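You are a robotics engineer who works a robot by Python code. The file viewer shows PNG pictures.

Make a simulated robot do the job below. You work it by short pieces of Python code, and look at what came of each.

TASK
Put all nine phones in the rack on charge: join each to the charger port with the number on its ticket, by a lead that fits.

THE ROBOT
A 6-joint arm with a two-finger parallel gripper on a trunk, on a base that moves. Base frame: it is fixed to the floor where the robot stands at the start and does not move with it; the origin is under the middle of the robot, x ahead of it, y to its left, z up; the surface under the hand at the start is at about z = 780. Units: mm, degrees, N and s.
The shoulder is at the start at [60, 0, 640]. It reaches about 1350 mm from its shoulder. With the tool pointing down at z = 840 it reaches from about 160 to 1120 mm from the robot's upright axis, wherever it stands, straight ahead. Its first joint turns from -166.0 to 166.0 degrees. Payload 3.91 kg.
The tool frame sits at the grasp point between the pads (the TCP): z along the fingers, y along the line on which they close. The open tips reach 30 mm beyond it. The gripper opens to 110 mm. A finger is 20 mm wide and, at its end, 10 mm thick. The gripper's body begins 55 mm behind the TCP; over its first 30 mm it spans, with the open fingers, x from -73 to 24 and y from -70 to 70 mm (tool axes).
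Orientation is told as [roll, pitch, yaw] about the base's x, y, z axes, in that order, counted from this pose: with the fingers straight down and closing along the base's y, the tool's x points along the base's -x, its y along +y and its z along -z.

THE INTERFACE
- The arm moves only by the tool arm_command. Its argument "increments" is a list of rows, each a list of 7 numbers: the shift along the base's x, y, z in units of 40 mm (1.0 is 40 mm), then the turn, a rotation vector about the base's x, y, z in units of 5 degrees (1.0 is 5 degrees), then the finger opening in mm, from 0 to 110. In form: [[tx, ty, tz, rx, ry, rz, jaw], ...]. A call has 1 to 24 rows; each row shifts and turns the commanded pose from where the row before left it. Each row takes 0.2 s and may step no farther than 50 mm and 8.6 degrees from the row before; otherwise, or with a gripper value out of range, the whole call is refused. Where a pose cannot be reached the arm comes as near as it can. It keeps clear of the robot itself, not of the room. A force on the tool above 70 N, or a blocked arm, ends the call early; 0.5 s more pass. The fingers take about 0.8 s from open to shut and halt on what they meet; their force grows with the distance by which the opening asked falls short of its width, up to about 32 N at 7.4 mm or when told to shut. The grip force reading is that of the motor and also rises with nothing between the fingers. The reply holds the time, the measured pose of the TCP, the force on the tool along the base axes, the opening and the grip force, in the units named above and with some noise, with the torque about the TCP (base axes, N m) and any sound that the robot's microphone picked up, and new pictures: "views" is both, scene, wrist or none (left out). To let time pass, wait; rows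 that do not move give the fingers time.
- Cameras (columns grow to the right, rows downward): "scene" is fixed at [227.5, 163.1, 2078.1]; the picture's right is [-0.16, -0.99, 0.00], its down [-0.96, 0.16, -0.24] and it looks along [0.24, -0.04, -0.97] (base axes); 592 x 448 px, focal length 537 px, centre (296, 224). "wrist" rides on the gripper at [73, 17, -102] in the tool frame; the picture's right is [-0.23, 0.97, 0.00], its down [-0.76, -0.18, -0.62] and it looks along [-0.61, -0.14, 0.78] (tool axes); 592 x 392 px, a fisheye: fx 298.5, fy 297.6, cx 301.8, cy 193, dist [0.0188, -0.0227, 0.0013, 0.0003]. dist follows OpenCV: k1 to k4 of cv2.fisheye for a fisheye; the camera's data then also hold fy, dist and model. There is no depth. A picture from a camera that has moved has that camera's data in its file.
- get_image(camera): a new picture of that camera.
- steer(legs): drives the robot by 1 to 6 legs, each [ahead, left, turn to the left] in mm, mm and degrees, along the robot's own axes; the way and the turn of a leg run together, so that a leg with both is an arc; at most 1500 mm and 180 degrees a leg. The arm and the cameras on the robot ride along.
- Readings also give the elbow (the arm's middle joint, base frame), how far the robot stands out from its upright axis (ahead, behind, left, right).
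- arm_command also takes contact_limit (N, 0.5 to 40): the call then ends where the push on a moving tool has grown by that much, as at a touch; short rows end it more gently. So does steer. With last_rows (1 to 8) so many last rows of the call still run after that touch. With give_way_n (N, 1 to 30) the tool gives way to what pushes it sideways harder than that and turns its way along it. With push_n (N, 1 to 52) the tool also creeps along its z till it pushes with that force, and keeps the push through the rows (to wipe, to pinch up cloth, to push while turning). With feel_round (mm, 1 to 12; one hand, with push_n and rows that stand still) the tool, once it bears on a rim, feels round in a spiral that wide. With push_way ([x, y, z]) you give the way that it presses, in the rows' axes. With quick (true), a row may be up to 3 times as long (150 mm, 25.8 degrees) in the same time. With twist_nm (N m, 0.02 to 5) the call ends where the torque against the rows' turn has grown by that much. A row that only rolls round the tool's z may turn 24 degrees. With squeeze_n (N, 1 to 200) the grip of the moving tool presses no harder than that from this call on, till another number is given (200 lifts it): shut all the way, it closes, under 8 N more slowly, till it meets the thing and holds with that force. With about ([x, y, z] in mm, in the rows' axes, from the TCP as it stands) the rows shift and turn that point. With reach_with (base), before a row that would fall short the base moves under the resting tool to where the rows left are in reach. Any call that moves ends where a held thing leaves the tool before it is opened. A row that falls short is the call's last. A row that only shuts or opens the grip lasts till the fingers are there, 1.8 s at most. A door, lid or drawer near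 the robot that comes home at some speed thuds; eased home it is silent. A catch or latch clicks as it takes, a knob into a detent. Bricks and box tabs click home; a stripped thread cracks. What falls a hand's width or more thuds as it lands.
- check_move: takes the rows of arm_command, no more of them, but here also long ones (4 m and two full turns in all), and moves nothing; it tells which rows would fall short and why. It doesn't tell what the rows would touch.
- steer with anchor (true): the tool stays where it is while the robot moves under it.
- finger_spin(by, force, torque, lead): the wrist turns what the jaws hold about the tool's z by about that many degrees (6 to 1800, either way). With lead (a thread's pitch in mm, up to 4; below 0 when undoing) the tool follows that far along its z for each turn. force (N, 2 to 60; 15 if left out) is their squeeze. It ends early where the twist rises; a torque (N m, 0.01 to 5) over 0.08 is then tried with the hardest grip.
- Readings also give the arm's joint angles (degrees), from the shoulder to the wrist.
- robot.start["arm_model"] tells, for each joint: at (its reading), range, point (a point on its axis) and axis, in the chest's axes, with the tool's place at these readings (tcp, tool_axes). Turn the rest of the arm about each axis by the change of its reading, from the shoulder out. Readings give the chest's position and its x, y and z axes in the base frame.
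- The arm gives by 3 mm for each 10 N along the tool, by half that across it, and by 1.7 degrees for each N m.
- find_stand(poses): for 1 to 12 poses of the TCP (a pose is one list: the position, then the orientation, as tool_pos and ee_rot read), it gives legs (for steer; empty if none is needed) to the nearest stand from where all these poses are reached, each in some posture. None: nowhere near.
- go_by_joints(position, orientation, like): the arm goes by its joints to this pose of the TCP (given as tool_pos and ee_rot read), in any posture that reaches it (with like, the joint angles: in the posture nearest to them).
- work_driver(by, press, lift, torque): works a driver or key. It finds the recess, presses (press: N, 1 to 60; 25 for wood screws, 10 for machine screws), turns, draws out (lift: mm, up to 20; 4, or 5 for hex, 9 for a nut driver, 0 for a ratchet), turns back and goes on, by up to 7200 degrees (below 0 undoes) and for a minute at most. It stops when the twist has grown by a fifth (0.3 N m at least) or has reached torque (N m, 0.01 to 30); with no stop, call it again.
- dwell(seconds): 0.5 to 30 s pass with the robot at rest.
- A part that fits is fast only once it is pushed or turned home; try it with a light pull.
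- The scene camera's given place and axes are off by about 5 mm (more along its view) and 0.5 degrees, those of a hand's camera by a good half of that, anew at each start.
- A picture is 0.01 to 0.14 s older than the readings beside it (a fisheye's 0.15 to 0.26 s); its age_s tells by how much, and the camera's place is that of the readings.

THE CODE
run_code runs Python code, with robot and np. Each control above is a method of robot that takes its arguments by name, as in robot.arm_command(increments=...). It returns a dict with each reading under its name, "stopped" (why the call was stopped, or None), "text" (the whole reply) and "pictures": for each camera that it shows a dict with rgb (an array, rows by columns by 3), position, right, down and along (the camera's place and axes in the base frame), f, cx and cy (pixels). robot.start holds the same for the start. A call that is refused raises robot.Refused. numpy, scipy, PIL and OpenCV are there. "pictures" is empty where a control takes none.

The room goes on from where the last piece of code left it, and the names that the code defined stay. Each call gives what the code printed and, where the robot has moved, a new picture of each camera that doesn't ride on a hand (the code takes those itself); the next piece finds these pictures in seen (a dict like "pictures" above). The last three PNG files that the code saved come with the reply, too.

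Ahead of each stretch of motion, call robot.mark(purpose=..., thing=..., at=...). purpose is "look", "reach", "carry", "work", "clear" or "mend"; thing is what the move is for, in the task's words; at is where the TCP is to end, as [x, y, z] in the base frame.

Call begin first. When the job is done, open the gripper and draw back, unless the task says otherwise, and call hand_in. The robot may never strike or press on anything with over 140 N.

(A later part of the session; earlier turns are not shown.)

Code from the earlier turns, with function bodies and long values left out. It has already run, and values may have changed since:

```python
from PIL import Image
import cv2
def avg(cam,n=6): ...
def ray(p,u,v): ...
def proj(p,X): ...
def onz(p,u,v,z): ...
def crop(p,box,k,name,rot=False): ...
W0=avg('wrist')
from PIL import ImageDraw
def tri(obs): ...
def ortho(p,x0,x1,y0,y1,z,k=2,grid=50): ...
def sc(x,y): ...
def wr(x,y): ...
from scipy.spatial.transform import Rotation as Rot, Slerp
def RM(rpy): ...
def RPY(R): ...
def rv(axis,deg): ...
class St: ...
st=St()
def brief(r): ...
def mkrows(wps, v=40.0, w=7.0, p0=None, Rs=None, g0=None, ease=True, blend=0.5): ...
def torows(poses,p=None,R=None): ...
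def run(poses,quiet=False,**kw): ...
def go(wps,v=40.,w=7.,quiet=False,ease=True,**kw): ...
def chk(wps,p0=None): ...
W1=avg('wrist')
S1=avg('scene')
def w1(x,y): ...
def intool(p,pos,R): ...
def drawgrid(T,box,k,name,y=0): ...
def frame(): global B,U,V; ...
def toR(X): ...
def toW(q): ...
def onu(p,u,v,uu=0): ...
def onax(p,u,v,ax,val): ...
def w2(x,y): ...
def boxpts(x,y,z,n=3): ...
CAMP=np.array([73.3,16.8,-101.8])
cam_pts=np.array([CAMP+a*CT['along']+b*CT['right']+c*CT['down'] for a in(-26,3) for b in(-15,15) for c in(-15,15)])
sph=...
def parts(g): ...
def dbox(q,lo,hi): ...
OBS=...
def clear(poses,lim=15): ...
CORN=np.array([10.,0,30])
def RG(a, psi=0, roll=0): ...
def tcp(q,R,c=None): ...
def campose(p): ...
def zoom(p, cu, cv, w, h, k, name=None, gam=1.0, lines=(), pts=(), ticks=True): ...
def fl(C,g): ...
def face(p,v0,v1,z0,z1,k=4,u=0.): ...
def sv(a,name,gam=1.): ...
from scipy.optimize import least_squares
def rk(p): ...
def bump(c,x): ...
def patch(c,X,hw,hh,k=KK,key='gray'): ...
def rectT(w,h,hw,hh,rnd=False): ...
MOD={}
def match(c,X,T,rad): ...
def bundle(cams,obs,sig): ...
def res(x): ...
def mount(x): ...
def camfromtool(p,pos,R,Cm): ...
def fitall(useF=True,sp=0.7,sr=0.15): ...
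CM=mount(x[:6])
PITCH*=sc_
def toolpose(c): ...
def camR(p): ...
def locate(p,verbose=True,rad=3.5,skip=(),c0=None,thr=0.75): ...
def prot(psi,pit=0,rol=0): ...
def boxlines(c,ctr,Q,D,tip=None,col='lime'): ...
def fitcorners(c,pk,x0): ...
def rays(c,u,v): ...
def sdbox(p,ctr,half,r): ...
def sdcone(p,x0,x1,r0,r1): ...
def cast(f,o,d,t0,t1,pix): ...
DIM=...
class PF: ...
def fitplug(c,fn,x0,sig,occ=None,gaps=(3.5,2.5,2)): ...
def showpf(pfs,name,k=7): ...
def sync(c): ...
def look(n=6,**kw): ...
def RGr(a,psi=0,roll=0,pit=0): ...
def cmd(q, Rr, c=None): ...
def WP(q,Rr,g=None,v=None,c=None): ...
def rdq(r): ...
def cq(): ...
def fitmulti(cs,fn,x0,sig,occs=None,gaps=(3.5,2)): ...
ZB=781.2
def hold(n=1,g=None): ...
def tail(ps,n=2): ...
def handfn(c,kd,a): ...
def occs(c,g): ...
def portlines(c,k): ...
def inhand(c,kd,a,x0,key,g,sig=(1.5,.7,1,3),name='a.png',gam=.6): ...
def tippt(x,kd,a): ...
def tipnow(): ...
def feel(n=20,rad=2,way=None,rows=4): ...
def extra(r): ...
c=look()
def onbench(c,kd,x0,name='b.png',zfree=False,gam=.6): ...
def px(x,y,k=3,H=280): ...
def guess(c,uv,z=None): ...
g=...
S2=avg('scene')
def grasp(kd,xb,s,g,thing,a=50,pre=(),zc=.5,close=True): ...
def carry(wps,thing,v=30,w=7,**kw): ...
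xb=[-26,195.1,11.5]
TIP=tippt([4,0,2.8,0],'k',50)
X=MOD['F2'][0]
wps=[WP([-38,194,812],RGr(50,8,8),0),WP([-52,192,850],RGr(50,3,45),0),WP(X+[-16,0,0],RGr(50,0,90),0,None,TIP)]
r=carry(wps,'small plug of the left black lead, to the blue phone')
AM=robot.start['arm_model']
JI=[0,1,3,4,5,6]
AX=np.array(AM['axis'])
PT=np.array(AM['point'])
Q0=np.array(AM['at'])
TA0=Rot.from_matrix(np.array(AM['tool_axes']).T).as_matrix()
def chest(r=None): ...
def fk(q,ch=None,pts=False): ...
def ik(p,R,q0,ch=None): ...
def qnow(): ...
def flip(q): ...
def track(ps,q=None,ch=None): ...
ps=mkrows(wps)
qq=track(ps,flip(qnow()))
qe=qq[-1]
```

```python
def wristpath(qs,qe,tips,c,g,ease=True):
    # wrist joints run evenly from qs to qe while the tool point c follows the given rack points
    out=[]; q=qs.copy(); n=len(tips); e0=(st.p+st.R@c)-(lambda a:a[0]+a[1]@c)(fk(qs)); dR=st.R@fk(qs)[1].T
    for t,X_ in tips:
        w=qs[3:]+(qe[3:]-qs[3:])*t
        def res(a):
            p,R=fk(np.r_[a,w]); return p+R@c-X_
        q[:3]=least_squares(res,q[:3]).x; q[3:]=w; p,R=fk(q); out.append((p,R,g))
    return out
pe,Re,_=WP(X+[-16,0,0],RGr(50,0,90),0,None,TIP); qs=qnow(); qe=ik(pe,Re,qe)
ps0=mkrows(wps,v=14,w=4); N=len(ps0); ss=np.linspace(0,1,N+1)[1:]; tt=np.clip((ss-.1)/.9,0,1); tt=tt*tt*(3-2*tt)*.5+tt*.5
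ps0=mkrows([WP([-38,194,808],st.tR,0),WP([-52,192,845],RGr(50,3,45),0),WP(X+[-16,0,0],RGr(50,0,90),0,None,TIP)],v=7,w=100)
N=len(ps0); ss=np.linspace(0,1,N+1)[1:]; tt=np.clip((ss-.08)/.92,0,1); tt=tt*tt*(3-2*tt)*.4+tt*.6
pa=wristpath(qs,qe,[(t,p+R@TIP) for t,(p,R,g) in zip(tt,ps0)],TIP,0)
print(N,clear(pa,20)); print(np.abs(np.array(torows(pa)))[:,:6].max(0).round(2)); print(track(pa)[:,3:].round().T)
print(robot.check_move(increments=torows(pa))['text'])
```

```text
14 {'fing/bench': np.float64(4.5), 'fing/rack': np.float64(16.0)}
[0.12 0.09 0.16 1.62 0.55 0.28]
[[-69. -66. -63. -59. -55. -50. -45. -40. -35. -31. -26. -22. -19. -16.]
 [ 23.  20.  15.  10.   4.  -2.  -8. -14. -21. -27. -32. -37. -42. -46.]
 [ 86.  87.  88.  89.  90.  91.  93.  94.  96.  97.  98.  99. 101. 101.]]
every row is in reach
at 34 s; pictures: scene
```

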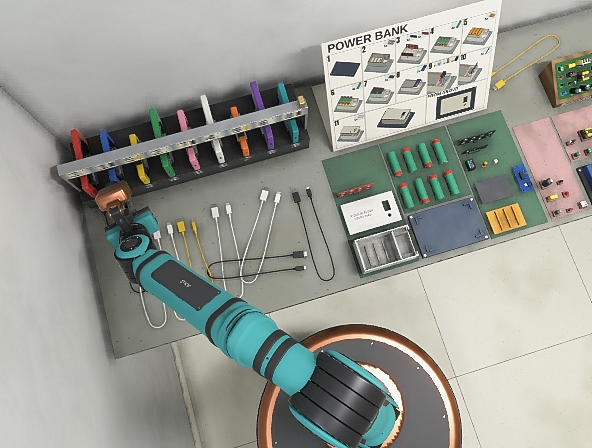

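```python
ps0=mkrows([WP([-38,194,808],st.tR,0),WP([-52,192,845],RGr(50,3,45),0),WP(X+[-18,0,0],RGr(50,0,90),0,None,TIP)],v=5.8,w=100)
N=len(ps0); ss=np.linspace(0,1,N+1)[1:]; tt=np.clip((ss-.08)/.92,0,1); tt=tt*tt*(3-2*tt)*.4+tt*.6
pa=wristpath(qs,qe,[(t,p+R@TIP) for t,(p,R,g) in zip(tt,ps0)],TIP,0)
t=robot.check_move(increments=torows(pa))['text']; print(N,t,track(pa)[:,4].round()); assert 'every row' in t
robot.mark(purpose='carry',thing='small plug of the left black lead, to the blue phone',at=pa[-1][0].tolist())
r=run(tail(pa)); extra(r)
c=look(); crop(c,(0,0,592,300),2,'b.png',True)
xh,pf=inhand(c,'k',50,[4,0,2.8,0],'F2',r['finger_gap'])
S2=avg('scene'); crop(S2,(60,140,260,300),6,'c.png')
```

```text
16 every row is in reach [ 23.  21.  17.  13.   8.   3.  -2.  -8. -13. -19. -24. -29. -34. -39. -42. -46.]
t 38.1 pos [625.2, 470.7, 871.5] rot [89.9, 0.0, -42.0] F [-0.1, -0.2, 0.5] T [0.01, 0.01, -0.01] gap 9.9 32.1 q [-36.8, 5.9, 0.0, 128.4, -15.7, -45.5, 101.1]  
  > mean force: [-0.01, -0.2, 0.03]
loc [ 0.06  0.76  0.96 -0.53 -0.13  0.15] F1:0.2 A2:0.1 F2:0.1 D2:0.3
corner at [-38.08 187.57 873.8 ] off [ 0.07  0.07 -0.46] [ 0.56  0.12 -0.02]
in hand [-1.48  0.49  5.   -7.44] rms 6.4 tip [-23.69 184.71 874.35] port [ -0.31 185.68 872.12] axis [0.991 0.134 0.   ] wide [-0.002  0.011  1.   ]
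at 38 s; pictures: scene, b.png, a.png, c.png
```

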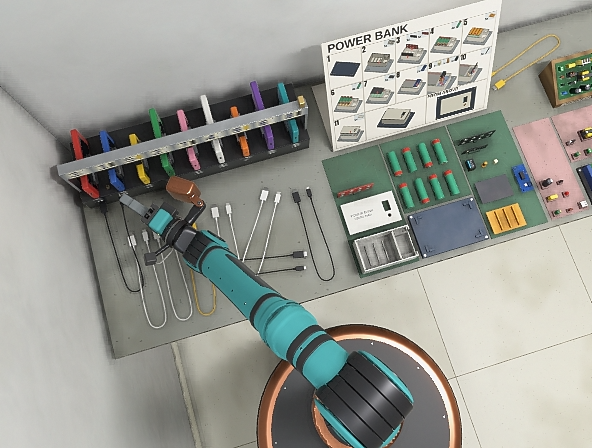

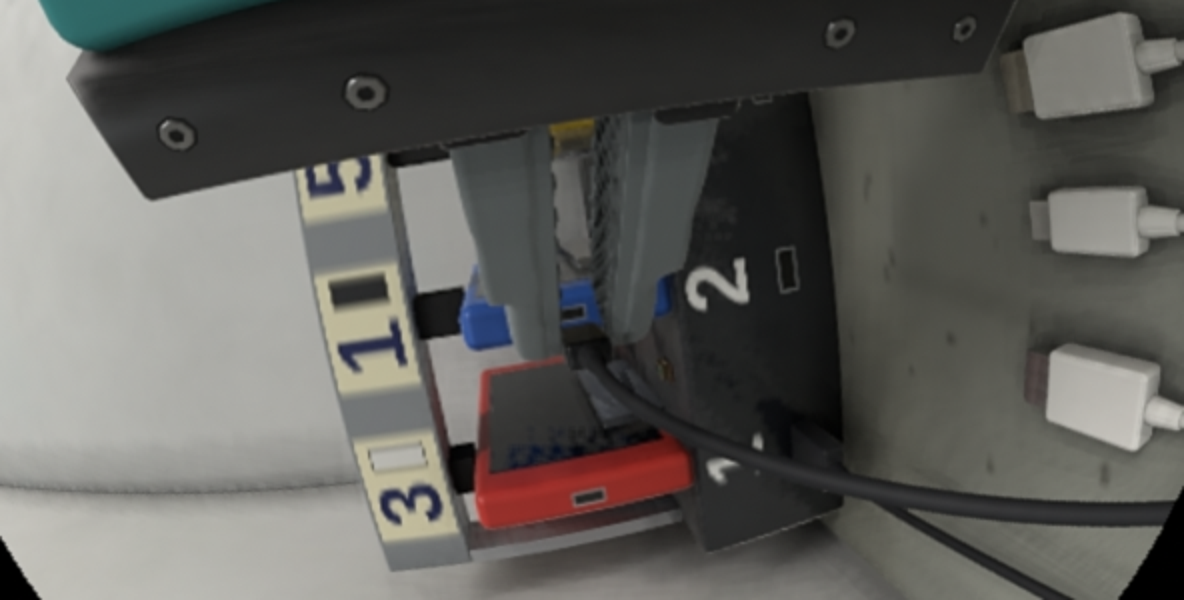

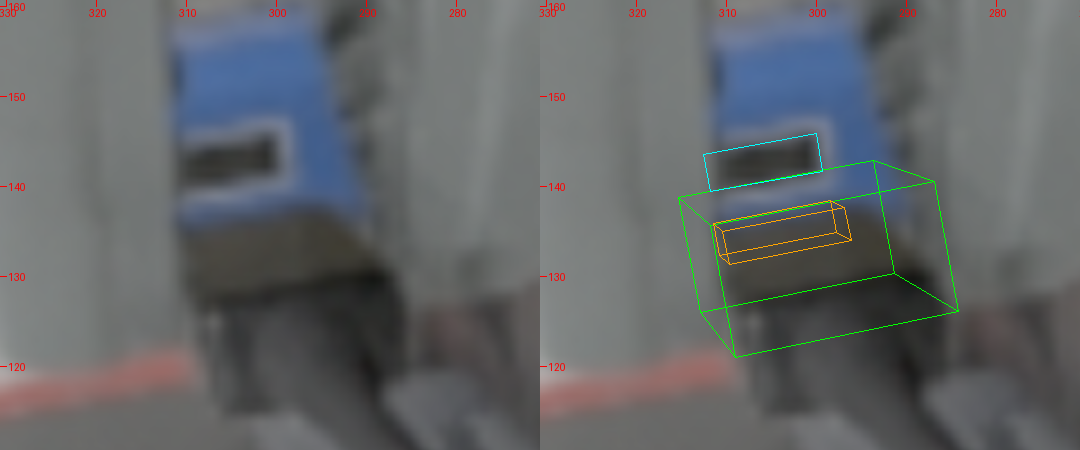

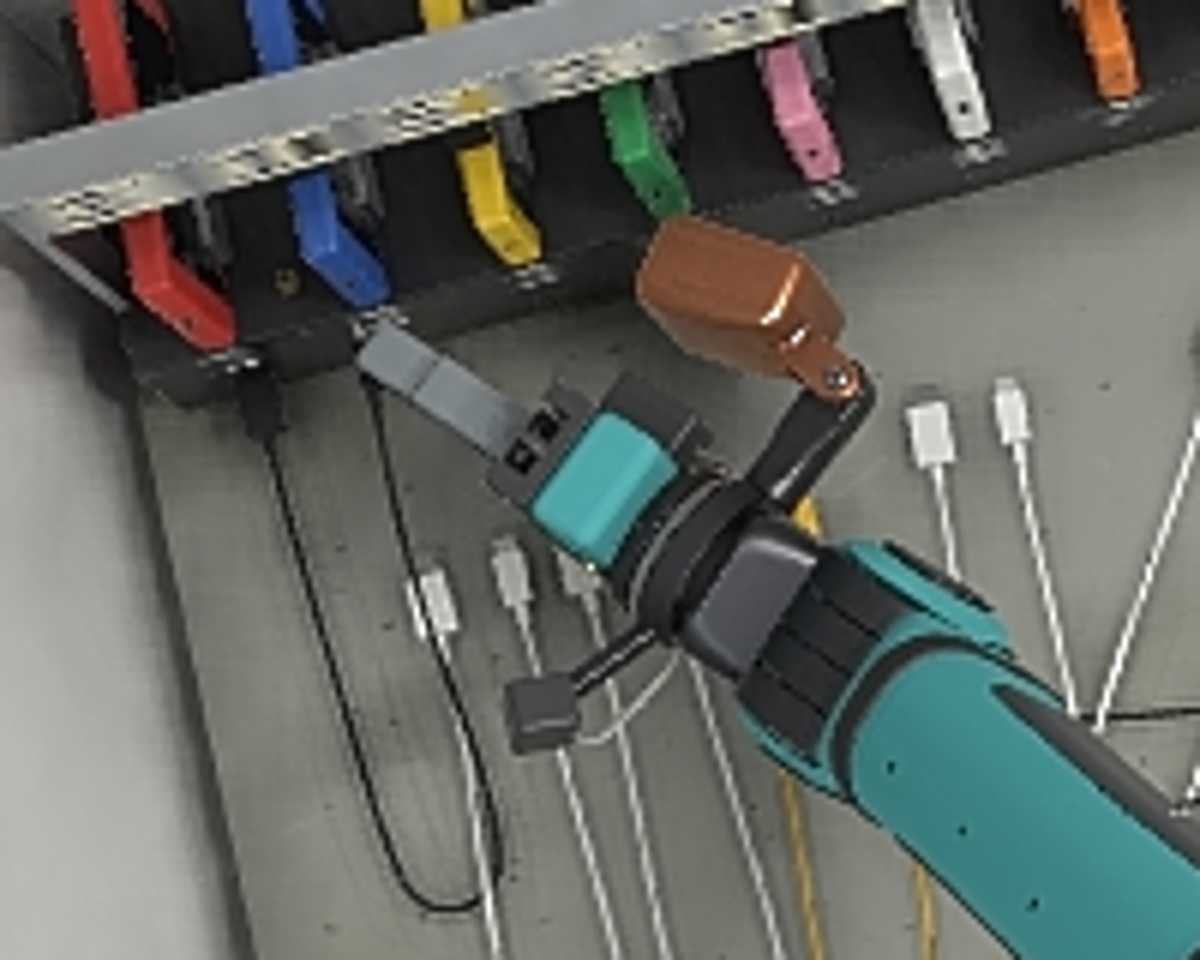

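```python
def overlay(c,kd,a,x,key,name='a.png',gam=.6,k=11):
    fn,Lv,q=handfn(c,kd,a); ctr,Q,D=fn(x); tip=ctr+Q@[D['L']/2+D['tl'],0,0]
    print('in hand',np.round(x,2),'tip-port',(tip-MOD[key][0]).round(2),'axis',Q[:,0].round(3),'wide',Q[:,1].round(3))
    uv=proj(c,ctr); L=boxlines(c,ctr,Q,[D['L'],D['W'],D['H']],[D['tl'],D['tw'],D['th']])+portlines(c,key)
    a1=zoom(c,uv[0],uv[1]+3,50,44,k,None,gam); a2=zoom(c,uv[0],uv[1]+3,50,44,k,None,gam,L)
    im=Image.new('RGB',(100*k,44*k)); im.paste(a1,(0,0)); im.paste(a2,(50*k,0)); im.save(name)
def profile(c,kd,a,x,name='b.png'):
    # colour along the thin direction across the plug, in mm above the finger corner at the plug's rear face
    fn,Lv,q=handfn(c,kd,a); D=DIM[kd]; zs=np.arange(-4,16,.1); ys=np.arange(-D['W']/2-2,D['W']/2+2,.1)
    P=q+np.stack(np.broadcast_arrays(x[0]-D['L']/2,-ys[None,:],zs[::-1,None]),-1)@Lv.T; uv=proj(c,P).astype(np.float32)
    im=cv2.remap(c['rgb'].astype(np.float32),uv[...,0],uv[...,1],cv2.INTER_CUBIC); im=cv2.resize(im,None,fx=3,fy=3)
    im=Image.fromarray((255*(np.clip(im,0,255)/255)**.55).astype(np.uint8)); d=ImageDraw.Draw(im)
    for z in range(-4,16): d.line([(0,(16-z)*30),(10,(16-z)*30)],fill='red'); d.text((12,(16-z)*30-5),str(z),fill='red')
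    d.line([(im.width/2,0),(im.width/2,12)],fill='red'); im.save(name)
overlay(c,'k',50,[4,0,2.8,0],'F2'); profile(c,'k',50,[4,0,2.8,0])
# hand outline from the scene picture, in tool axes
ST=intool(S2,st.p,st.R)
def s6(x,y): return (60+(x+.5)/6-.5,140+(y+.5)/6-.5)
f1=onax(ST,*s6(357,357),1,15); f2=onax(ST,*s6(383,322),1,15); print('finger corners',f1.round(),f2.round()); off=(f1+f2)/2-[0,15,30]
for n,xy,y in(('cop1',(638,285),30),('cop2',(668,220),30),('cop3',(700,218),30),('cop4',(805,255),30),('cop5',(845,315),-30),('cop6',(690,350),-30),('cop7',(640,300),-30),('hinge',(875,385),10),('camA',(505,682),30),('camB',(512,752),30),('camC',(582,738),5),('body1',(625,372),59),('body2',(540,520),59)):
    print(n,(onax(ST,*s6(*xy),1,y)-off).round())
```

```text
in hand [4.  0.  2.8 0. ] tip-port [-17.76  -0.82   1.76] axis [1.    0.005 0.002] wide [-0.002  0.011  1.   ]
finger corners [ 8. 15. 44.] [-9. 15. 44.]
cop1 [-72.  30. -50.]
cop2 [-99.  30. -44.]
cop3 [-107.   30.  -54.]
cop4 [-116.   30.  -97.]
cop5 [-115.  -30. -104.]
cop6 [-69. -30. -60.]
cop7 [-75. -30. -31.]
hinge [ -91.   10. -143.]
camA [  80.   30. -100.]
camB [ 100.   30. -118.]
camC [  81.    5. -128.]
body1 [-38.  59. -77.]
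body2 [ 25.  59. -84.]
at 38 s; pictures: a.png, b.png
```

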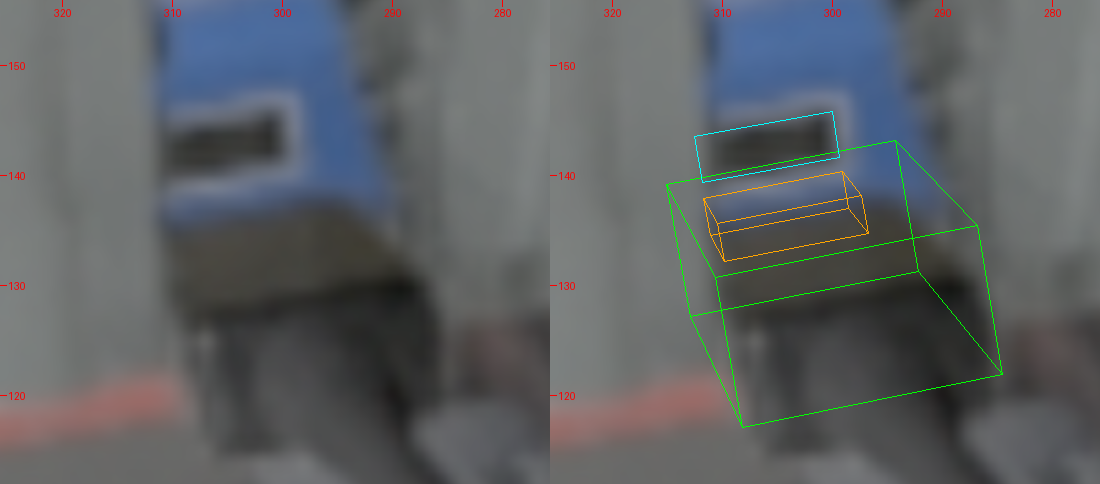

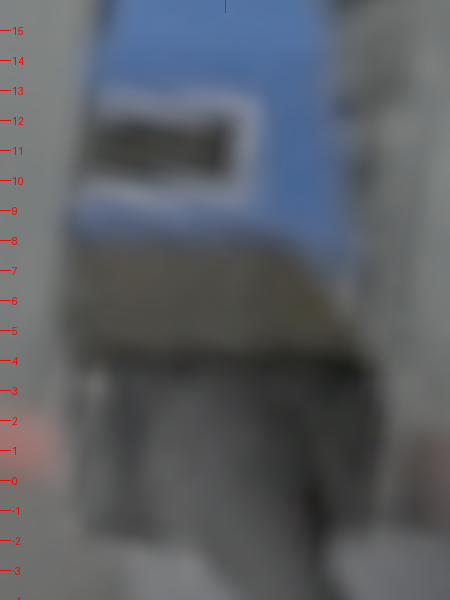

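```python
from scipy.optimize import minimize
def blob(p,uv,rad=3,sign=1):
    g=p['rgb'].astype(float).mean(2)*sign; u0,v0=uv
    for it in range(4):
        us,vs=np.meshgrid(np.arange(int(round(u0))-rad,int(round(u0))+rad+1),np.arange(int(round(v0))-rad,int(round(v0))+rad+1))
        a=g[vs,us]; w=np.clip(a-(a.max()+np.percentile(a,30))/2,0,None); u0,v0=(us*w).sum()/w.sum(),(vs*w).sum()/w.sum()
    return np.array([u0,v0])
Sr=rk(S1); cor=[]
def s4(x,y): return (30+(x+.5)/4-.5,60+(y+.5)/4-.5)
for k,xy in dict(F4=(553,452),F5=(661,422),F6=(763,392),F7=(862,370),F8=(962,338),F9=(1062,310),F1=(243,532),F2=(351,503)).items():
    cor.append((MOD[k][0],np.array(s4(*xy))))
C1=locate(W1,verbose=False); C0=locate(W0,verbose=False)
for X_,xy in(([-108.7,202.3,788],(406,722)),([-108.5,168.7,787],(460,705)),):
    cor.append((np.array(X_),np.array(s4(*xy))))
for xy,w_,z in(((936,540),(1415,740),788),((991,552),(1506,735),787),((1066,548),(1605,703),788)):
    cor.append((onax(C1,*w1(*w_)[1:],2,z),np.array(s4(*xy))))
for xy,a_,b_ in(((434,387),(168,600),(503,315)),((653,330),(488,505),(913,243))):
    X_,e=tri([(C0,*wr(*a_)[1:]),(C1,*w1(*b_)[1:])]); print('ticket',X_.round(1),e); cor.append((X_,np.array(s4(*xy))))
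def res(x):
    cc=bump(Sr,x); return np.concatenate([(proj(cc,X_)-uv)/.3 for X_,uv in cor]+[x/[5,5,10,.5,.5,.5]])
s=least_squares(res,np.zeros(6),loss='soft_l1'); XS=s.x; print(XS.round(2),(s.fun[:-6]*.3).round(1))
def scene(n=6):
    return bump(rk(avg('scene',n)),XS)
Sc=bump(rk(S2),XS); ST=intool(Sc,st.tp,st.tR)
for n,xy,y in(('f1',(357,357),10),('f2',(383,322),10),('cop1',(638,285),32),('cop2',(668,220),32),('cop3',(700,218),32),('cop4',(805,255),32),('cop6',(690,350),-32),('hinge',(875,385),10),('camA',(505,682),27),('camB',(512,752),3),('camC',(582,738),3),('camD',(570,675),27),('rail',(487,478),59),('teal',(537,515),57)):
    P=onax(ST,*s6(*xy),1,y); print(n,P.round(),(st.tp+st.tR@P).round())
L=[]
def sz(p,box,k,name,lines=()):
    im=Image.fromarray(p['rgb']).crop(box); im=im.resize((im.width*k,im.height*k),Image.BICUBIC); d=ImageDraw.Draw(im)
    for Ln,col in lines: d.line([((u-box[0]+.5)*k,(v-box[1]+.5)*k) for u,v in Ln],fill=col)
    im.save(name)
L=[(proj(Sc,np.array([[0,130,908.],[0,0,908]])),'red'),(proj(Sc,np.array([[-25,130,908.],[-25,0,908]])),'yellow')]
L+=[(proj(ST,np.array([[10,y,-30],[10,y,30],[-10,y,30],[-10,y,-30]])),'lime') for y in(15,)]+[(proj(ST,np.array([[24,59,-55],[-24,59,-55],[-24,59,-130],[24,59,-130],[24,59,-55]])),'lime')]
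L+=[(proj(ST,np.array([cam_pts[i]+CM['position']-CAMP for i in(0,1,3,2,0,4,5,7,6,4)])),'cyan')]
sz(Sc,(105,155,215,275),10,'a.png',L)
```

```text
ticket [ 27.3 110.4 940. ] [0.11, 0.16]
ticket [ 28.2 -13.5 939.9] [0.07, 0.11]
[ -0.33  -3.42 -12.95  -0.26   0.19   0.26] [ 1.  -1.   0.  -0.  -0.2 -0.2  0.8  0.2  0.6 -0.6  0.5  0.1  0.1  0.7 -0.   1.2 -0.1 -0.2 -0.   0.2 -0.3 -0.  -0.6 -0.3 -1.6  0.5  0.2  0.2 -0.6
 -0.7]
f1 [ 7. 10. 30.] [-36. 185. 884.]
f2 [-10.  10.  31.] [-25. 173. 884.]
cop1 [-72.  32. -51.] [-47.  73. 907.]
cop2 [-99.  32. -46.] [-25.  56. 907.]
cop3 [-106.   32.  -55.] [-28.  44. 907.]
cop4 [-116.   32.  -97.] [-54.  10. 908.]
cop6 [-70. -32. -60.] [-55.  69. 843.]
hinge [ -92.   10. -142.] [-104.   -1.  886.]
camA [ 77.  27. -99.] [-180.  156.  901.]
camB [  97.    3. -109.] [-200.  164.  877.]
camC [  78.    3. -127.] [-202.  138.  877.]
camD [  62.   27. -117.] [-184.  132.  901.]
rail [ 20.  59. -59.] [-113.  138.  933.]
teal [ 21.  57. -82.] [-131.  124.  931.]
at 38 s; pictures: a.png
```

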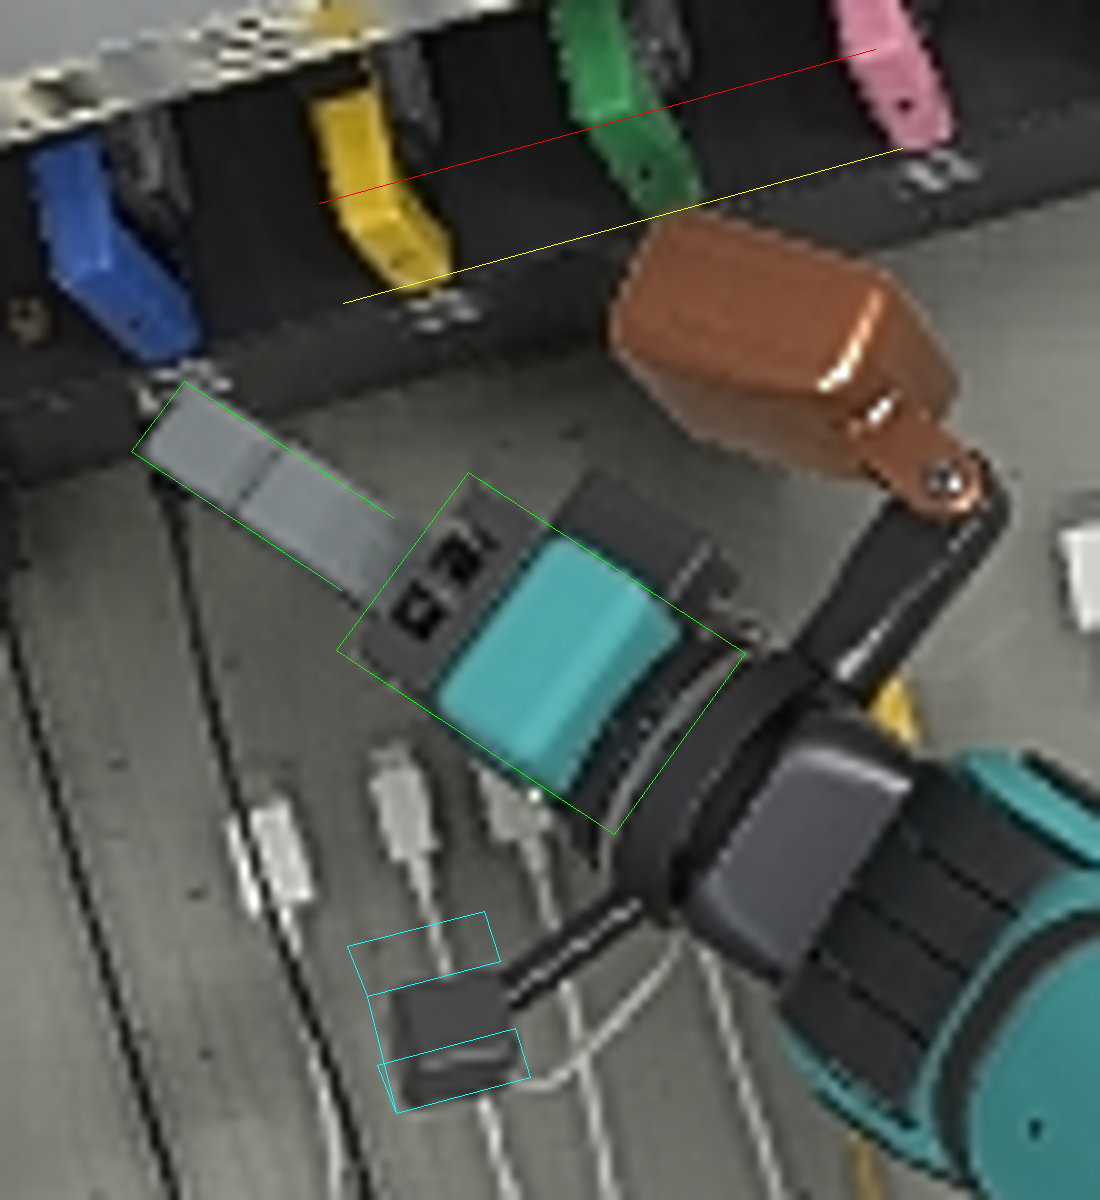

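```python
def parts(g):
    cop=np.array([[x_,y,z] for x_,z in((-72,-51),(-85,-47),(-99,-46),(-106,-55),(-111,-75),(-116,-97),(-86,-108),(-92,-145)) for y in(-32,-10,10,32)])
    return dict(fing=np.vstack([boxpts((-10,10),(-g/2-10,g/2+10),(12,30)),boxpts((-10,10),(-g/2-17,g/2+17),(-55,12))]),body=boxpts((-24,24),(-60,60),(-110,-55),5),
      copper=cop,cam=np.array([CM['position']+a*CM['along']+b*CM['right']+c*CM['down'] for a in(-26,0) for b in(-13,13) for c in(-14,14)]),wrist=sph*58+[0,0,-205])
OBS['rack']=((0,-285,780),(170,285,914)); OBS['bar']=((27,-290,830),(60,290,956))
HIST=[]
def locate(p,verbose=True,rad=3.5,skip=(),c0=None,thr=0.75,model=None):
    model=MOD if model is None else model
    c0=camR(p) if c0 is None else c0; c=c0
    for it in range(2):
        ob_=[]
        for k,(X,T) in model.items():
            if k in skip: continue
            uv=proj(c,X); d=X-c['position']
            if not(12<uv[0]<580 and 8<uv[1]<275) or d[0]<0.45*np.linalg.norm(d): continue
            Y,s=match(c,X,T,rad if it==0 else 2)
            if s>(thr if k[0]=='A' else thr+.13): ob_.append((k,X,proj(c,Y)))
        def res(x):
            cc=bump(c0,x); return np.concatenate([(proj(cc,X)-uv)/(.2 if k[0]!='D' else .25) for k,X,uv in ob_]+[x/[.8,.8,.8,.25,.25,.25]])
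        s=least_squares(res,least_squares(res,np.zeros(6),loss='soft_l1').x,loss='cauchy',f_scale=2.)
        c=bump(c0,s.x)
    c['corr']=s.x; c['ob']={k:uv for k,X,uv in ob_}
    if verbose: print('loc',s.x.round(2),' '.join('%s:%.1f'%(k,np.linalg.norm(proj(c,X)-uv)) for k,X,uv in ob_))
    return c
def look(n=6,**kw):
    p=avg('wrist',n); c=locate(p,**kw); c['raw']=p; sync(c); HIST.append(c); return c
def localmodel(c,keys):
    out={}
    for k in keys:
        j=int(k[1])
        if k[0]=='T': X=np.array([27.7,(5-j)*PITCH,940.]); out[k]=[X,patch(c,X,20,11)]
        elif k[0]=='D': X=MOD[k][0]; out[k]=[X,patch(c,X,9,12)]
        elif k[0]=='A': X=MOD[k][0]; out[k]=[X,patch(c,X,9,5)]
        else: X=MOD[k][0]; out[k]=[X,patch(c,X,5,8)]
    return out
c=locate(c['raw'],skip=('D2',)); sync(c); MOD['D2'][1]=patch(c,MOD['D2'][0],10,13)
LM=localmodel(c,['T1','T2','D2','A2','F1'])
TIP=tippt([4,-.1,1.2,0],'k',50); X=MOD['F2'][0]; Rp=RGr(50,-3,90)
print('at full depth',clear([(*cmd(X+[6,0,0],Rp,TIP),10)],20))
robot.mark(purpose='work',thing='small plug of the left black lead, into the blue phone',at=cmd(X+[6,0,0],Rp,TIP)[0].tolist())
r=run(tail(mkrows([WP(X+[-4,0,0],Rp,0,5,TIP)],w=1.5)))
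c=look(model=LM); overlay(c,'k',50,[4,-.1,1.2,0],'F2')
```

```text
loc [ 0.06  0.61  0.71 -0.48 -0.19  0.2 ] F1:0.2 A2:0.0 F2:0.2
corner at [-38.09 187.55 873.72] off [ 0.08  0.09 -0.37] [ 0.51  0.18 -0.07]
at full depth {'fing/rack': np.float64(2.1), 'copper/rack': np.float64(9.3)}
t 39.4 pos [637.6, 473.5, 871.2] rot [89.9, 0.5, -45.2] F [0.0, 0.6, -0.4] T [0.0, 0.01, 0.04] gap 9.9 31.9 q [-37.5, 6.9, 0.0, 127.6, -10.4, -45.0, 97.9]  
loc [-0.76 -0.29 -0.09 -0.09 -0.14 -0.04] T1:0.0 T2:0.1 D2:0.0 A2:0.0 F1:0.1
corner at [-24.82 187.6  871.54] off [0.68 0.41 0.3 ] [ 0.15 -0.07  0.05]
in hand [ 4.  -0.1  1.2  0. ] tip-port [-4.61 -0.37 -0.78] axis [ 0.999 -0.054 -0.005] wide [ 0.004 -0.006  1.   ]
at 39 s; pictures: scene, a.png
```

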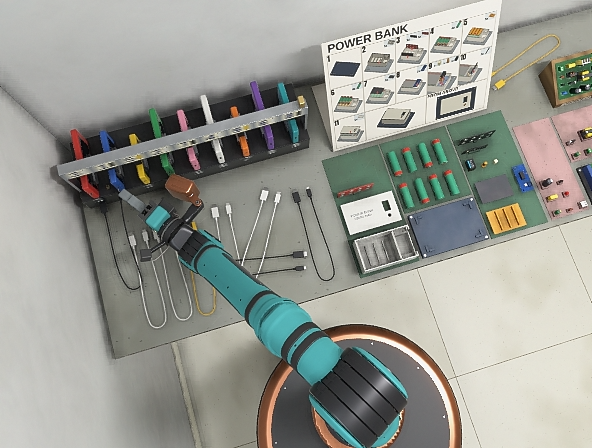

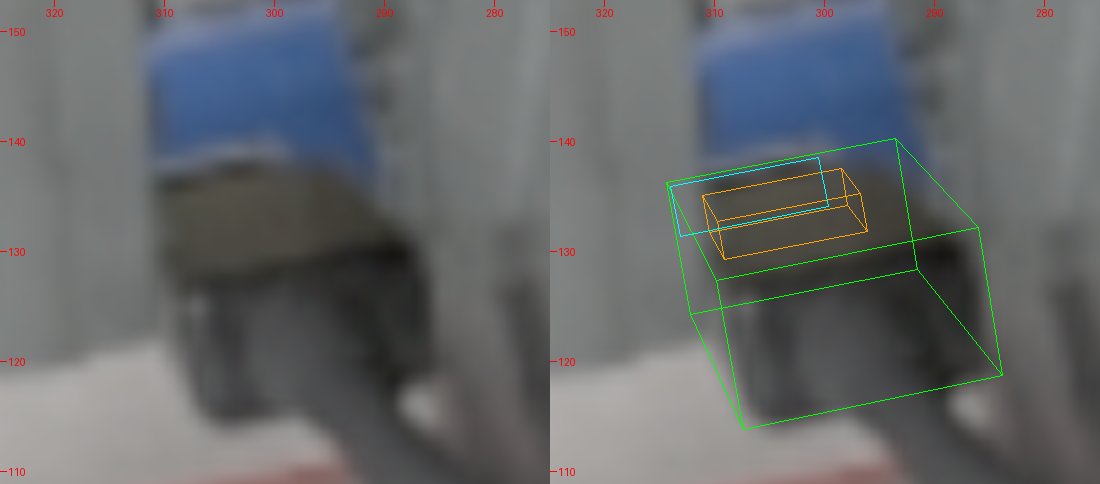

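```python
def push(X,Rp,depth,g=0,lim=14,over=3.5,step=1.0):
    u0=(tipnow()-X)[0]; us=[max(u0+.7,-4),max(u0+1.4,-3.3)]; 
    while us[-1]<depth+over: us.append(us[-1]+step)
    ps=[(*cmd(X+[u_,0,0],Rp,TIP),g) for u_ in us]
    r=run(ps,contact_limit=lim); extra(r); return r
r=push(X,Rp,6)
c=look(model=LM); overlay(c,'k',50,[4,-.1,1.2,0],'F2')
```

```text
t 42.9 pos [645.2, 475.3, 871.6] rot [89.9, 0.2, -45.3] F [-4.3, 3.5, -1.6] T [-0.04, 0.03, 0.24] gap 9.9 32.8 q [-37.1, 7.4, 0.0, 126.7, -10.9, -44.9, 97.9] STOP stopped in row 15: the force on the tool changed by as much as was asked; the commanded pose now lies on the row's line, as far along as the tool got
loc [-0.41 -0.25  0.51 -0.09 -0.3  -0.09] T1:0.0 T2:0.1 D2:0.0 A2:0.0 F1:0.0
corner at [-15.9  187.74 872.64] off [-0.11  0.2  -1.06] [0.   0.4  0.18]
in hand [ 4.  -0.1  1.2  0. ] tip-port [ 4.31 -0.25  0.49] axis [ 0.998 -0.055  0.003] wide [-0.004 -0.002  1.   ]
at 43 s; pictures: scene, a.png
```

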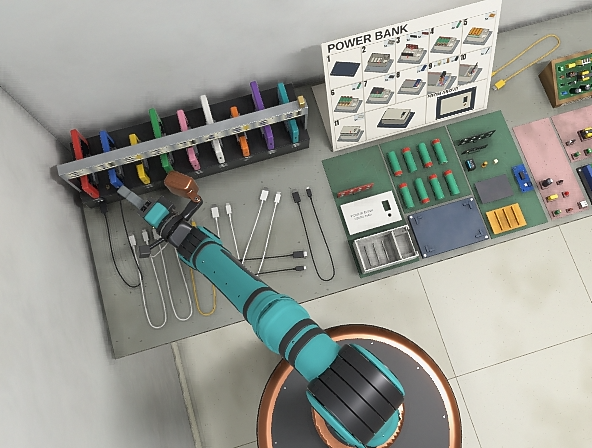

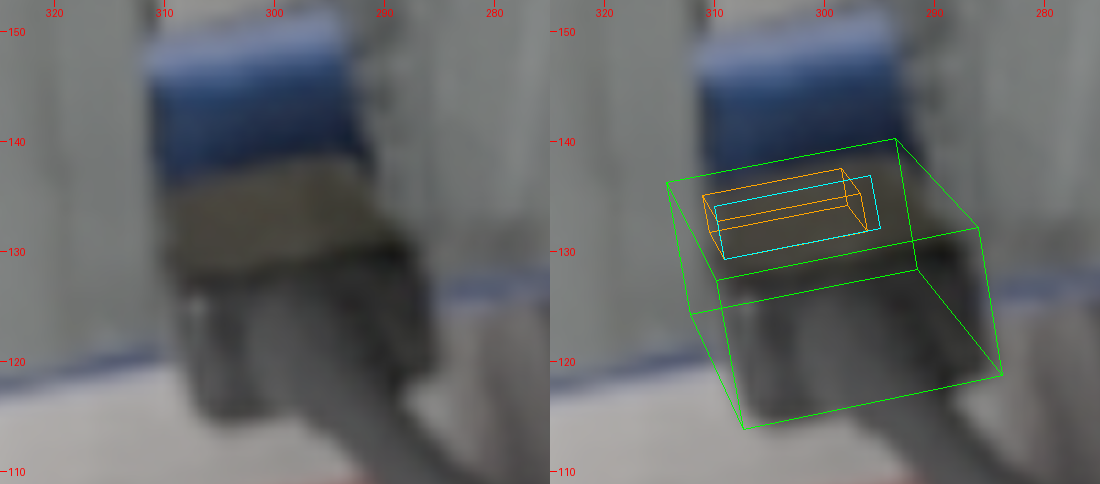

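```python
ps=[(st.p+U*0.7*i+V*0.6*min(i/2,1)+np.array([0,0,-.3])*min(i/2,1),st.R,0) for i in range(1,11)]
r=run(ps,contact_limit=17); extra(r)
c=look(model=LM); overlay(c,'k',50,[4,-.1,1.2,0],'F2')
```

```text
t 45.2 pos [648.3, 475.9, 871.1] rot [90.1, 0.2, -46.2] F [-15.1, -1.9, -1.5] T [-0.06, 0.04, -0.62] gap 9.9 32.5 q [-37.1, 7.7, 0.0, 126.5, -9.6, -44.7, 97.0]  
  > heard: snap
loc [-0.4  -0.1   1.18 -0.04 -0.36 -0.04] T1:0.0 T2:0.1 D2:0.0 A2:0.0 F1:0.0
corner at [-13.24 186.43 872.62] off [ 4.23  2.11 -1.34] [-0.04  0.48  1.05]
in hand [ 4.  -0.1  1.2  0. ] tip-port [ 6.93 -1.86  0.5 ] axis [ 0.998 -0.07   0.005] wide [-0.005 -0.002  1.   ]
at 45 s; pictures: scene, a.png
```

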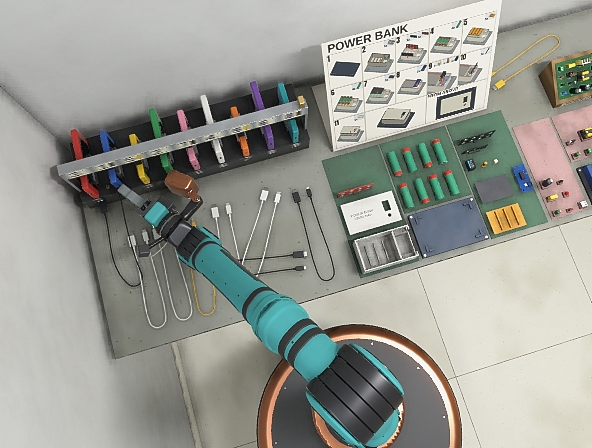

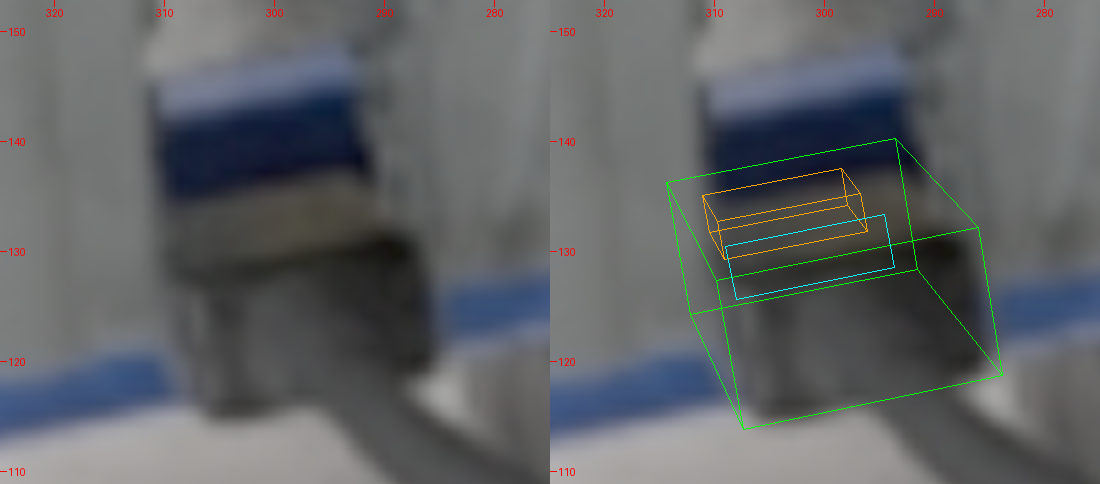

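```python
def pull(extra_=0.9,g=0,thing=''):
    # take the preload off (seen as the lag behind the commanded pose), then draw back a little more
    F=np.array(st.r['wrist_force'])@U; d=max(-F,0)/3.6+extra_
    robot.mark(purpose='work',thing=thing+': light pull to check',at=(st.p-U*d).tolist())
    ps=[(st.p-U*d*min(i/3,1),st.R,g) for i in range(1,7)]
    r=run(ps); extra(r); return r
r=pull(1.0,thing='small plug in the blue phone')
c=look(model=LM); print(tipnow()-X)
```

```text
t 46.5 pos [648.3, 475.9, 871.1] rot [90.1, 0.2, -46.2] F [-0.9, -2.4, -0.5] T [-0.04, 0.03, -0.68] gap 9.9 31.7 q [-37.2, 7.6, 0.0, 126.6, -9.4, -44.7, 96.8]  
  > mean force: [-1.07, -1.46, -1.63]
loc [-0.1  -0.    1.12 -0.04 -0.39 -0.1 ] T1:0.1 T2:0.1 D2:0.1 A2:0.0 F1:0.0
corner at [-12.88 186.41 872.6 ] off [-1.36  2.13 -1.31] [-0.01  0.5   1.13]
[ 7.28594734 -1.90837171  0.48240804]
at 47 s; pictures: scene
```

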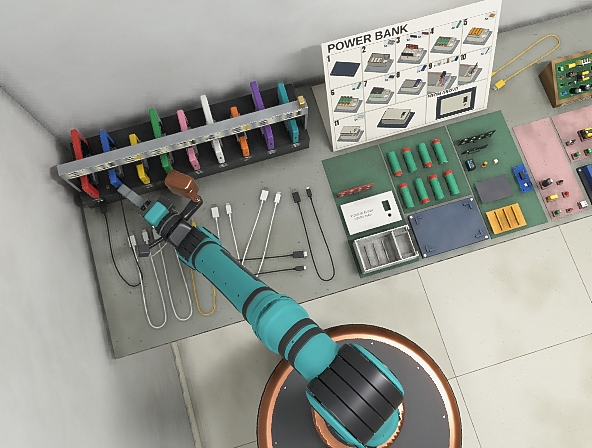

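```python
r=run([(st.p-U*.7,st.R,0),(st.p-U*1.4,st.R,0)]+[(st.p-U*1.4,st.R,0)]*3); extra(r)
c=look(model=LM); print(tipnow()-X)
def jpath(wps,qguess,v=14.,c=None,lead=0.0,lag=0.0,wmax=7.5,p0=None,g0=None):
    # the corner follows the waypoints, the wrist joints run evenly to the end posture nearest qguess
    c=CORN if c is None else c; qs=ik(st.p if p0 is None else p0,st.R,qnow()); qe=ik(wps[-1][0],wps[-1][1],np.r_[qs[:3],qguess])
    for it in range(12):
        cw=[(w_[0]+w_[1]@c,st.R,w_[2]) for w_ in wps]
        ps0=mkrows(cw,v=v,w=100,p0=(st.p if p0 is None else p0)+st.R@c,g0=g0,blend=1.2); N=len(ps0); ss=np.linspace(0,1,N+1)[1:]
        tt=np.clip((ss-lead)/(1-lead-lag),0,1); tt=tt*tt*(3-2*tt)*.4+tt*.6
        pa=wristpath(qs,qe,[(t,p) for t,(p,R,g) in zip(tt,ps0)],c,0); pa=[(a[0],a[1],b[2]) for a,b in zip(pa,ps0)]
        rows=np.array(torows(pa,p=p0))
        if np.linalg.norm(rows[:,3:6],axis=1).max()*5<wmax and np.linalg.norm(rows[:,:3],axis=1).max()*40<45: break
        v*=.9
    print('N',N,'q',qs.round(),'->',qe.round(),clear(pa,14)); return pa
def ok(ps):
    t=robot.check_move(increments=torows(ps[:24]))['text']
    if 'every row' not in t: raise RuntimeError(t)
if tipnow()[0]-X[0]>6:
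    q0=st.tp+st.tR@CORN; st.dp=st.dp*0+B@np.array([-.5,.3,-1.]); st.dR=np.eye(3)
    pr=st.p+U*.8
    pa=jpath([WP(q0+[-24,-20,3],st.tR,22),WP([-85,168,880],st.tR,24),WP([-135,190,845],RGr(50,0),26)],[-65,30,85],lead=.12,p0=pr,g0=22)
    ps=[(pr,st.R,21)]*2+pa; ok(ps)
    robot.mark(purpose='clear',thing='small plug in the blue phone',at=pa[2][0].tolist())
    r=run(tail(ps)); extra(r)
    c=look(); crop(c,(0,0,592,280),3,'a.png',True); Sc=scene(); sz(Sc,(70,160,250,350),6,'b.png')
```

```text
t 47.6 pos [648.1, 475.8, 871.1] rot [90.1, 0.2, -46.2] F [5.8, -3.8, -1.9] T [-0.09, 0.03, -0.48] gap 9.9 31.7 q [-37.2, 7.5, 0.0, 126.6, -9.6, -44.7, 97.0]  
  > mean force: [4.71, -3.2, -1.39]
loc [ 0.05 -0.16  0.93 -0.08 -0.34 -0.08] T1:0.0 T2:0.1 D2:0.0 A2:0.0 F1:0.0
corner at [-13.29 186.44 872.62] off [-2.35  2.1  -1.34] [-0.04  0.46  1.05]
[ 6.88406328 -1.85045074  0.49504441]
N 17 q [-37.   8. 127. -11. -45.  98.] -> [-56.   1. 118. -62.  41.  91.] {'fing/rack': np.float64(6.0), 'copper/rack': np.float64(13.2)}
t 53.0 pos [524.6, 488.2, 871.5] rot [-0.1, -49.7, 7.9] F [-0.2, 0.2, 0.2] T [-0.05, -0.01, 0.0] gap 25.6 0.2 q [-56.6, 1.0, 0.0, 118.1, -61.1, 41.0, 90.0]  
  > mean force: [-0.3, 0.1, 0.3]
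loc [ 0.89 -1.85  0.19  0.75 -0.28  0.13] F1:0.1 A3:0.1 A4:0.1 F4:0.1 A5:0.1 F5:0.0 A6:0.1 F6:0.1 A7:0.0 F7:0.1 A8:0.2 F8:0.1 A9:0.1 F9:0.5 D1:0.4 D4:0.1 D5:0.1 D6:0.1 D7:0.1 D8:0.1 D9:0.2
corner at [-134.61  190.51  846.15] off [-0.89 -0.21 -2.15] [-0.58  0.19 -0.29]
at 53 s; pictures: scene, a.png, b.png
```

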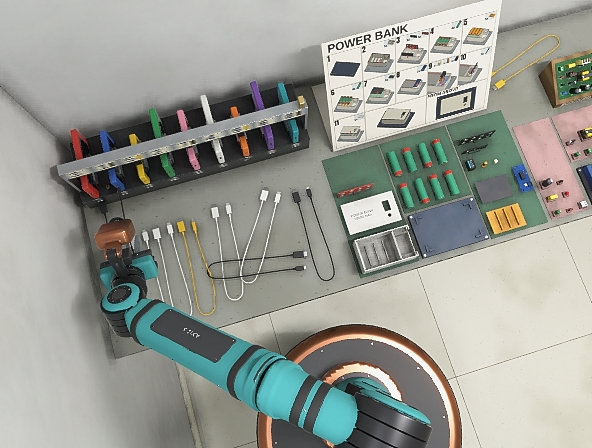

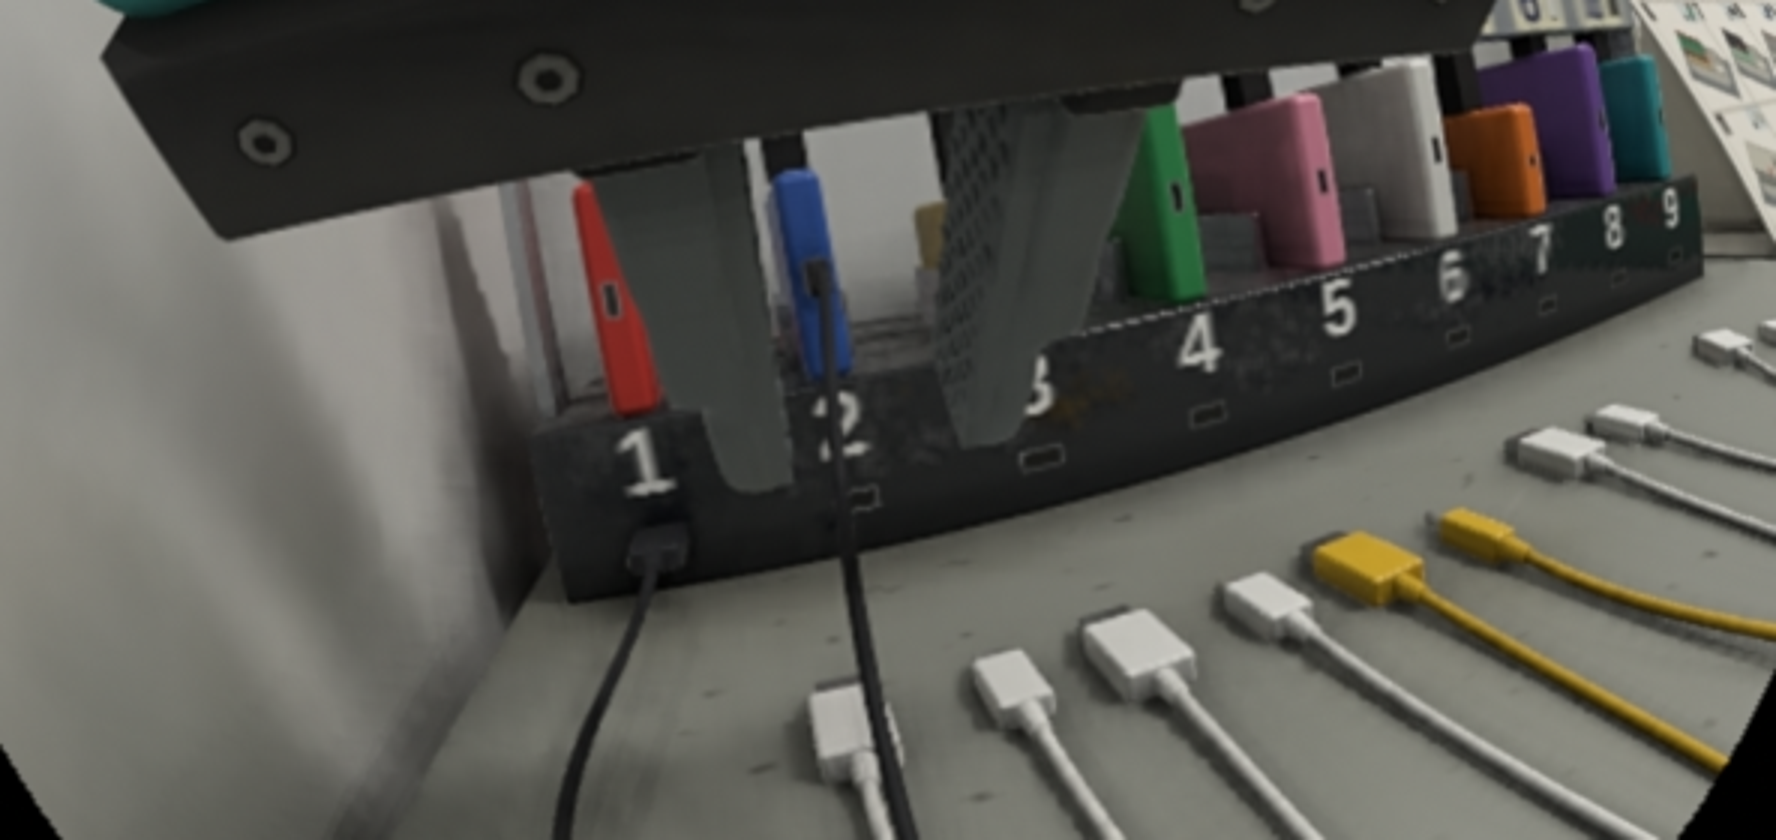

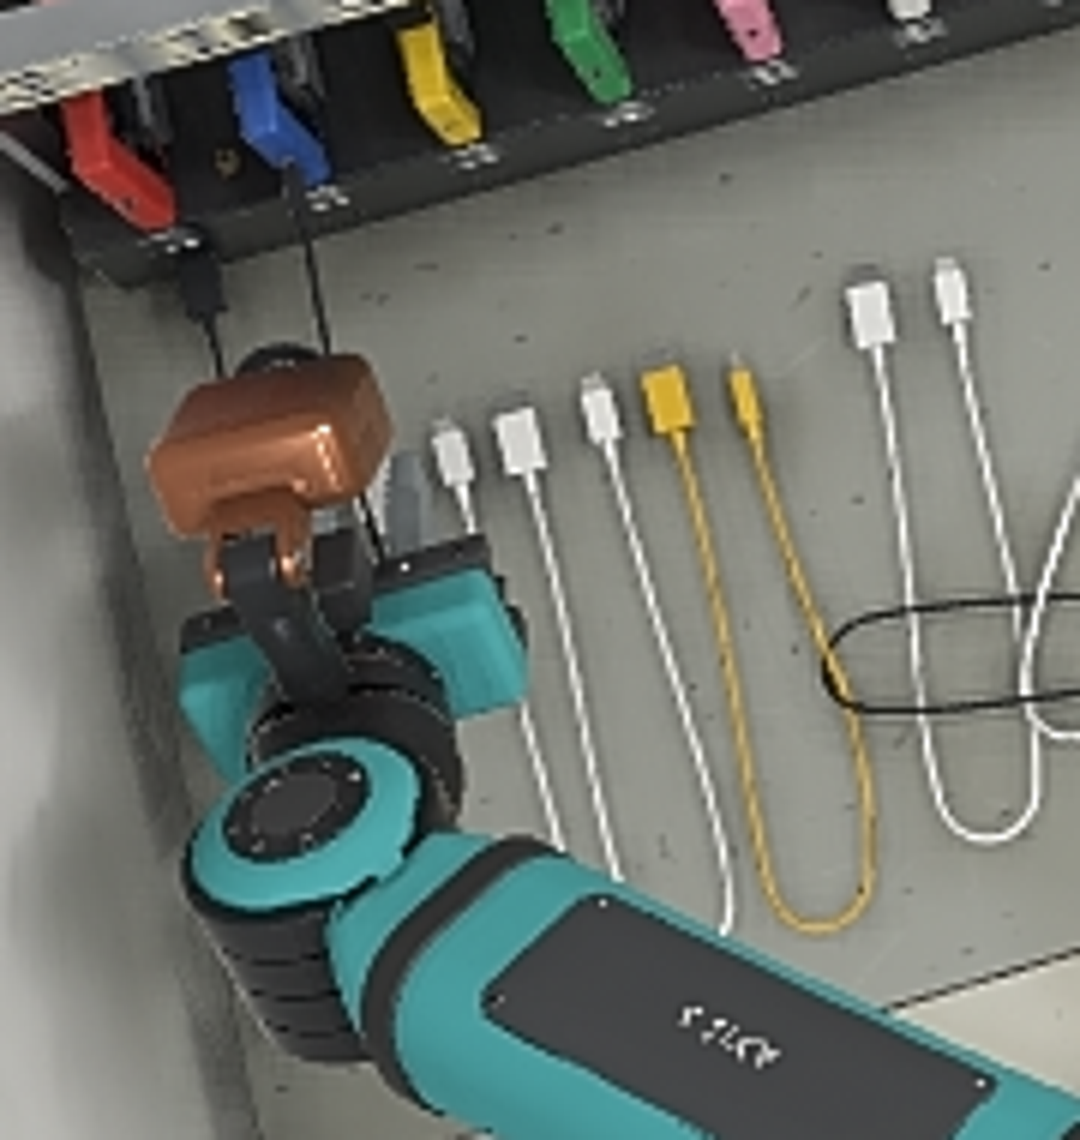

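```python
def strand(Sc,spts,c,wpts):
    wp=np.array(wpts,float); t=np.linspace(0,len(wp)-1,400); W_=np.stack([np.interp(t,range(len(wp)),wp[:,k]) for k in(0,1)],1); out=[]
    for uv in spts:
        zs=np.arange(781,890,.5); P=np.array([onax(Sc,*uv,2,z) for z in zs]); d=np.linalg.norm(proj(c,P)[:,None]-W_[None],axis=2).min(1); i=d.argmin(); out.append(P[i]); print(P[i].round(),d[i].round(1))
    return out
def sp(x,y,box=(70,160),k=6): return (box[0]+(x+.5)/k-.5,box[1]+(y+.5)/k-.5)
strand(Sc,[sp(*a) for a in((297,205),(310,260),(328,350),(365,510),(380,555))],c,[px(*a) for a in((822,280),(825,300),(832,400),(848,540),(870,690),(905,835))])
g=guess(c,px(850,720),ZB+7.8); print(g)
xA2=onbench(c,'A',[-108.4,202.1,0],'a.png')
xs2=onbench(c,'w',[-108.5,168.6,0],'b.png'); xA3=onbench(c,'A',[-109.5,141,0],'c.png')
```

```text
[-18. 186. 872.] 1.2
[-40. 186. 868.] 0.0
[-72. 191. 853.] 0.1
[-130.  198.  824.] 0.2
[-145.  199.  810.] 0.2
[-111.98921459  203.06071598  789.        ]
A on bench [-103.67  204.19    3.87   -2.98] rms 37.6
w on bench [-106.9   168.89    0.33   -0.44] rms 7.5
A on bench [-108.28  140.78   -0.19   -0.62] rms 7.0
at 53 s; pictures: a.png, b.png, c.png
```

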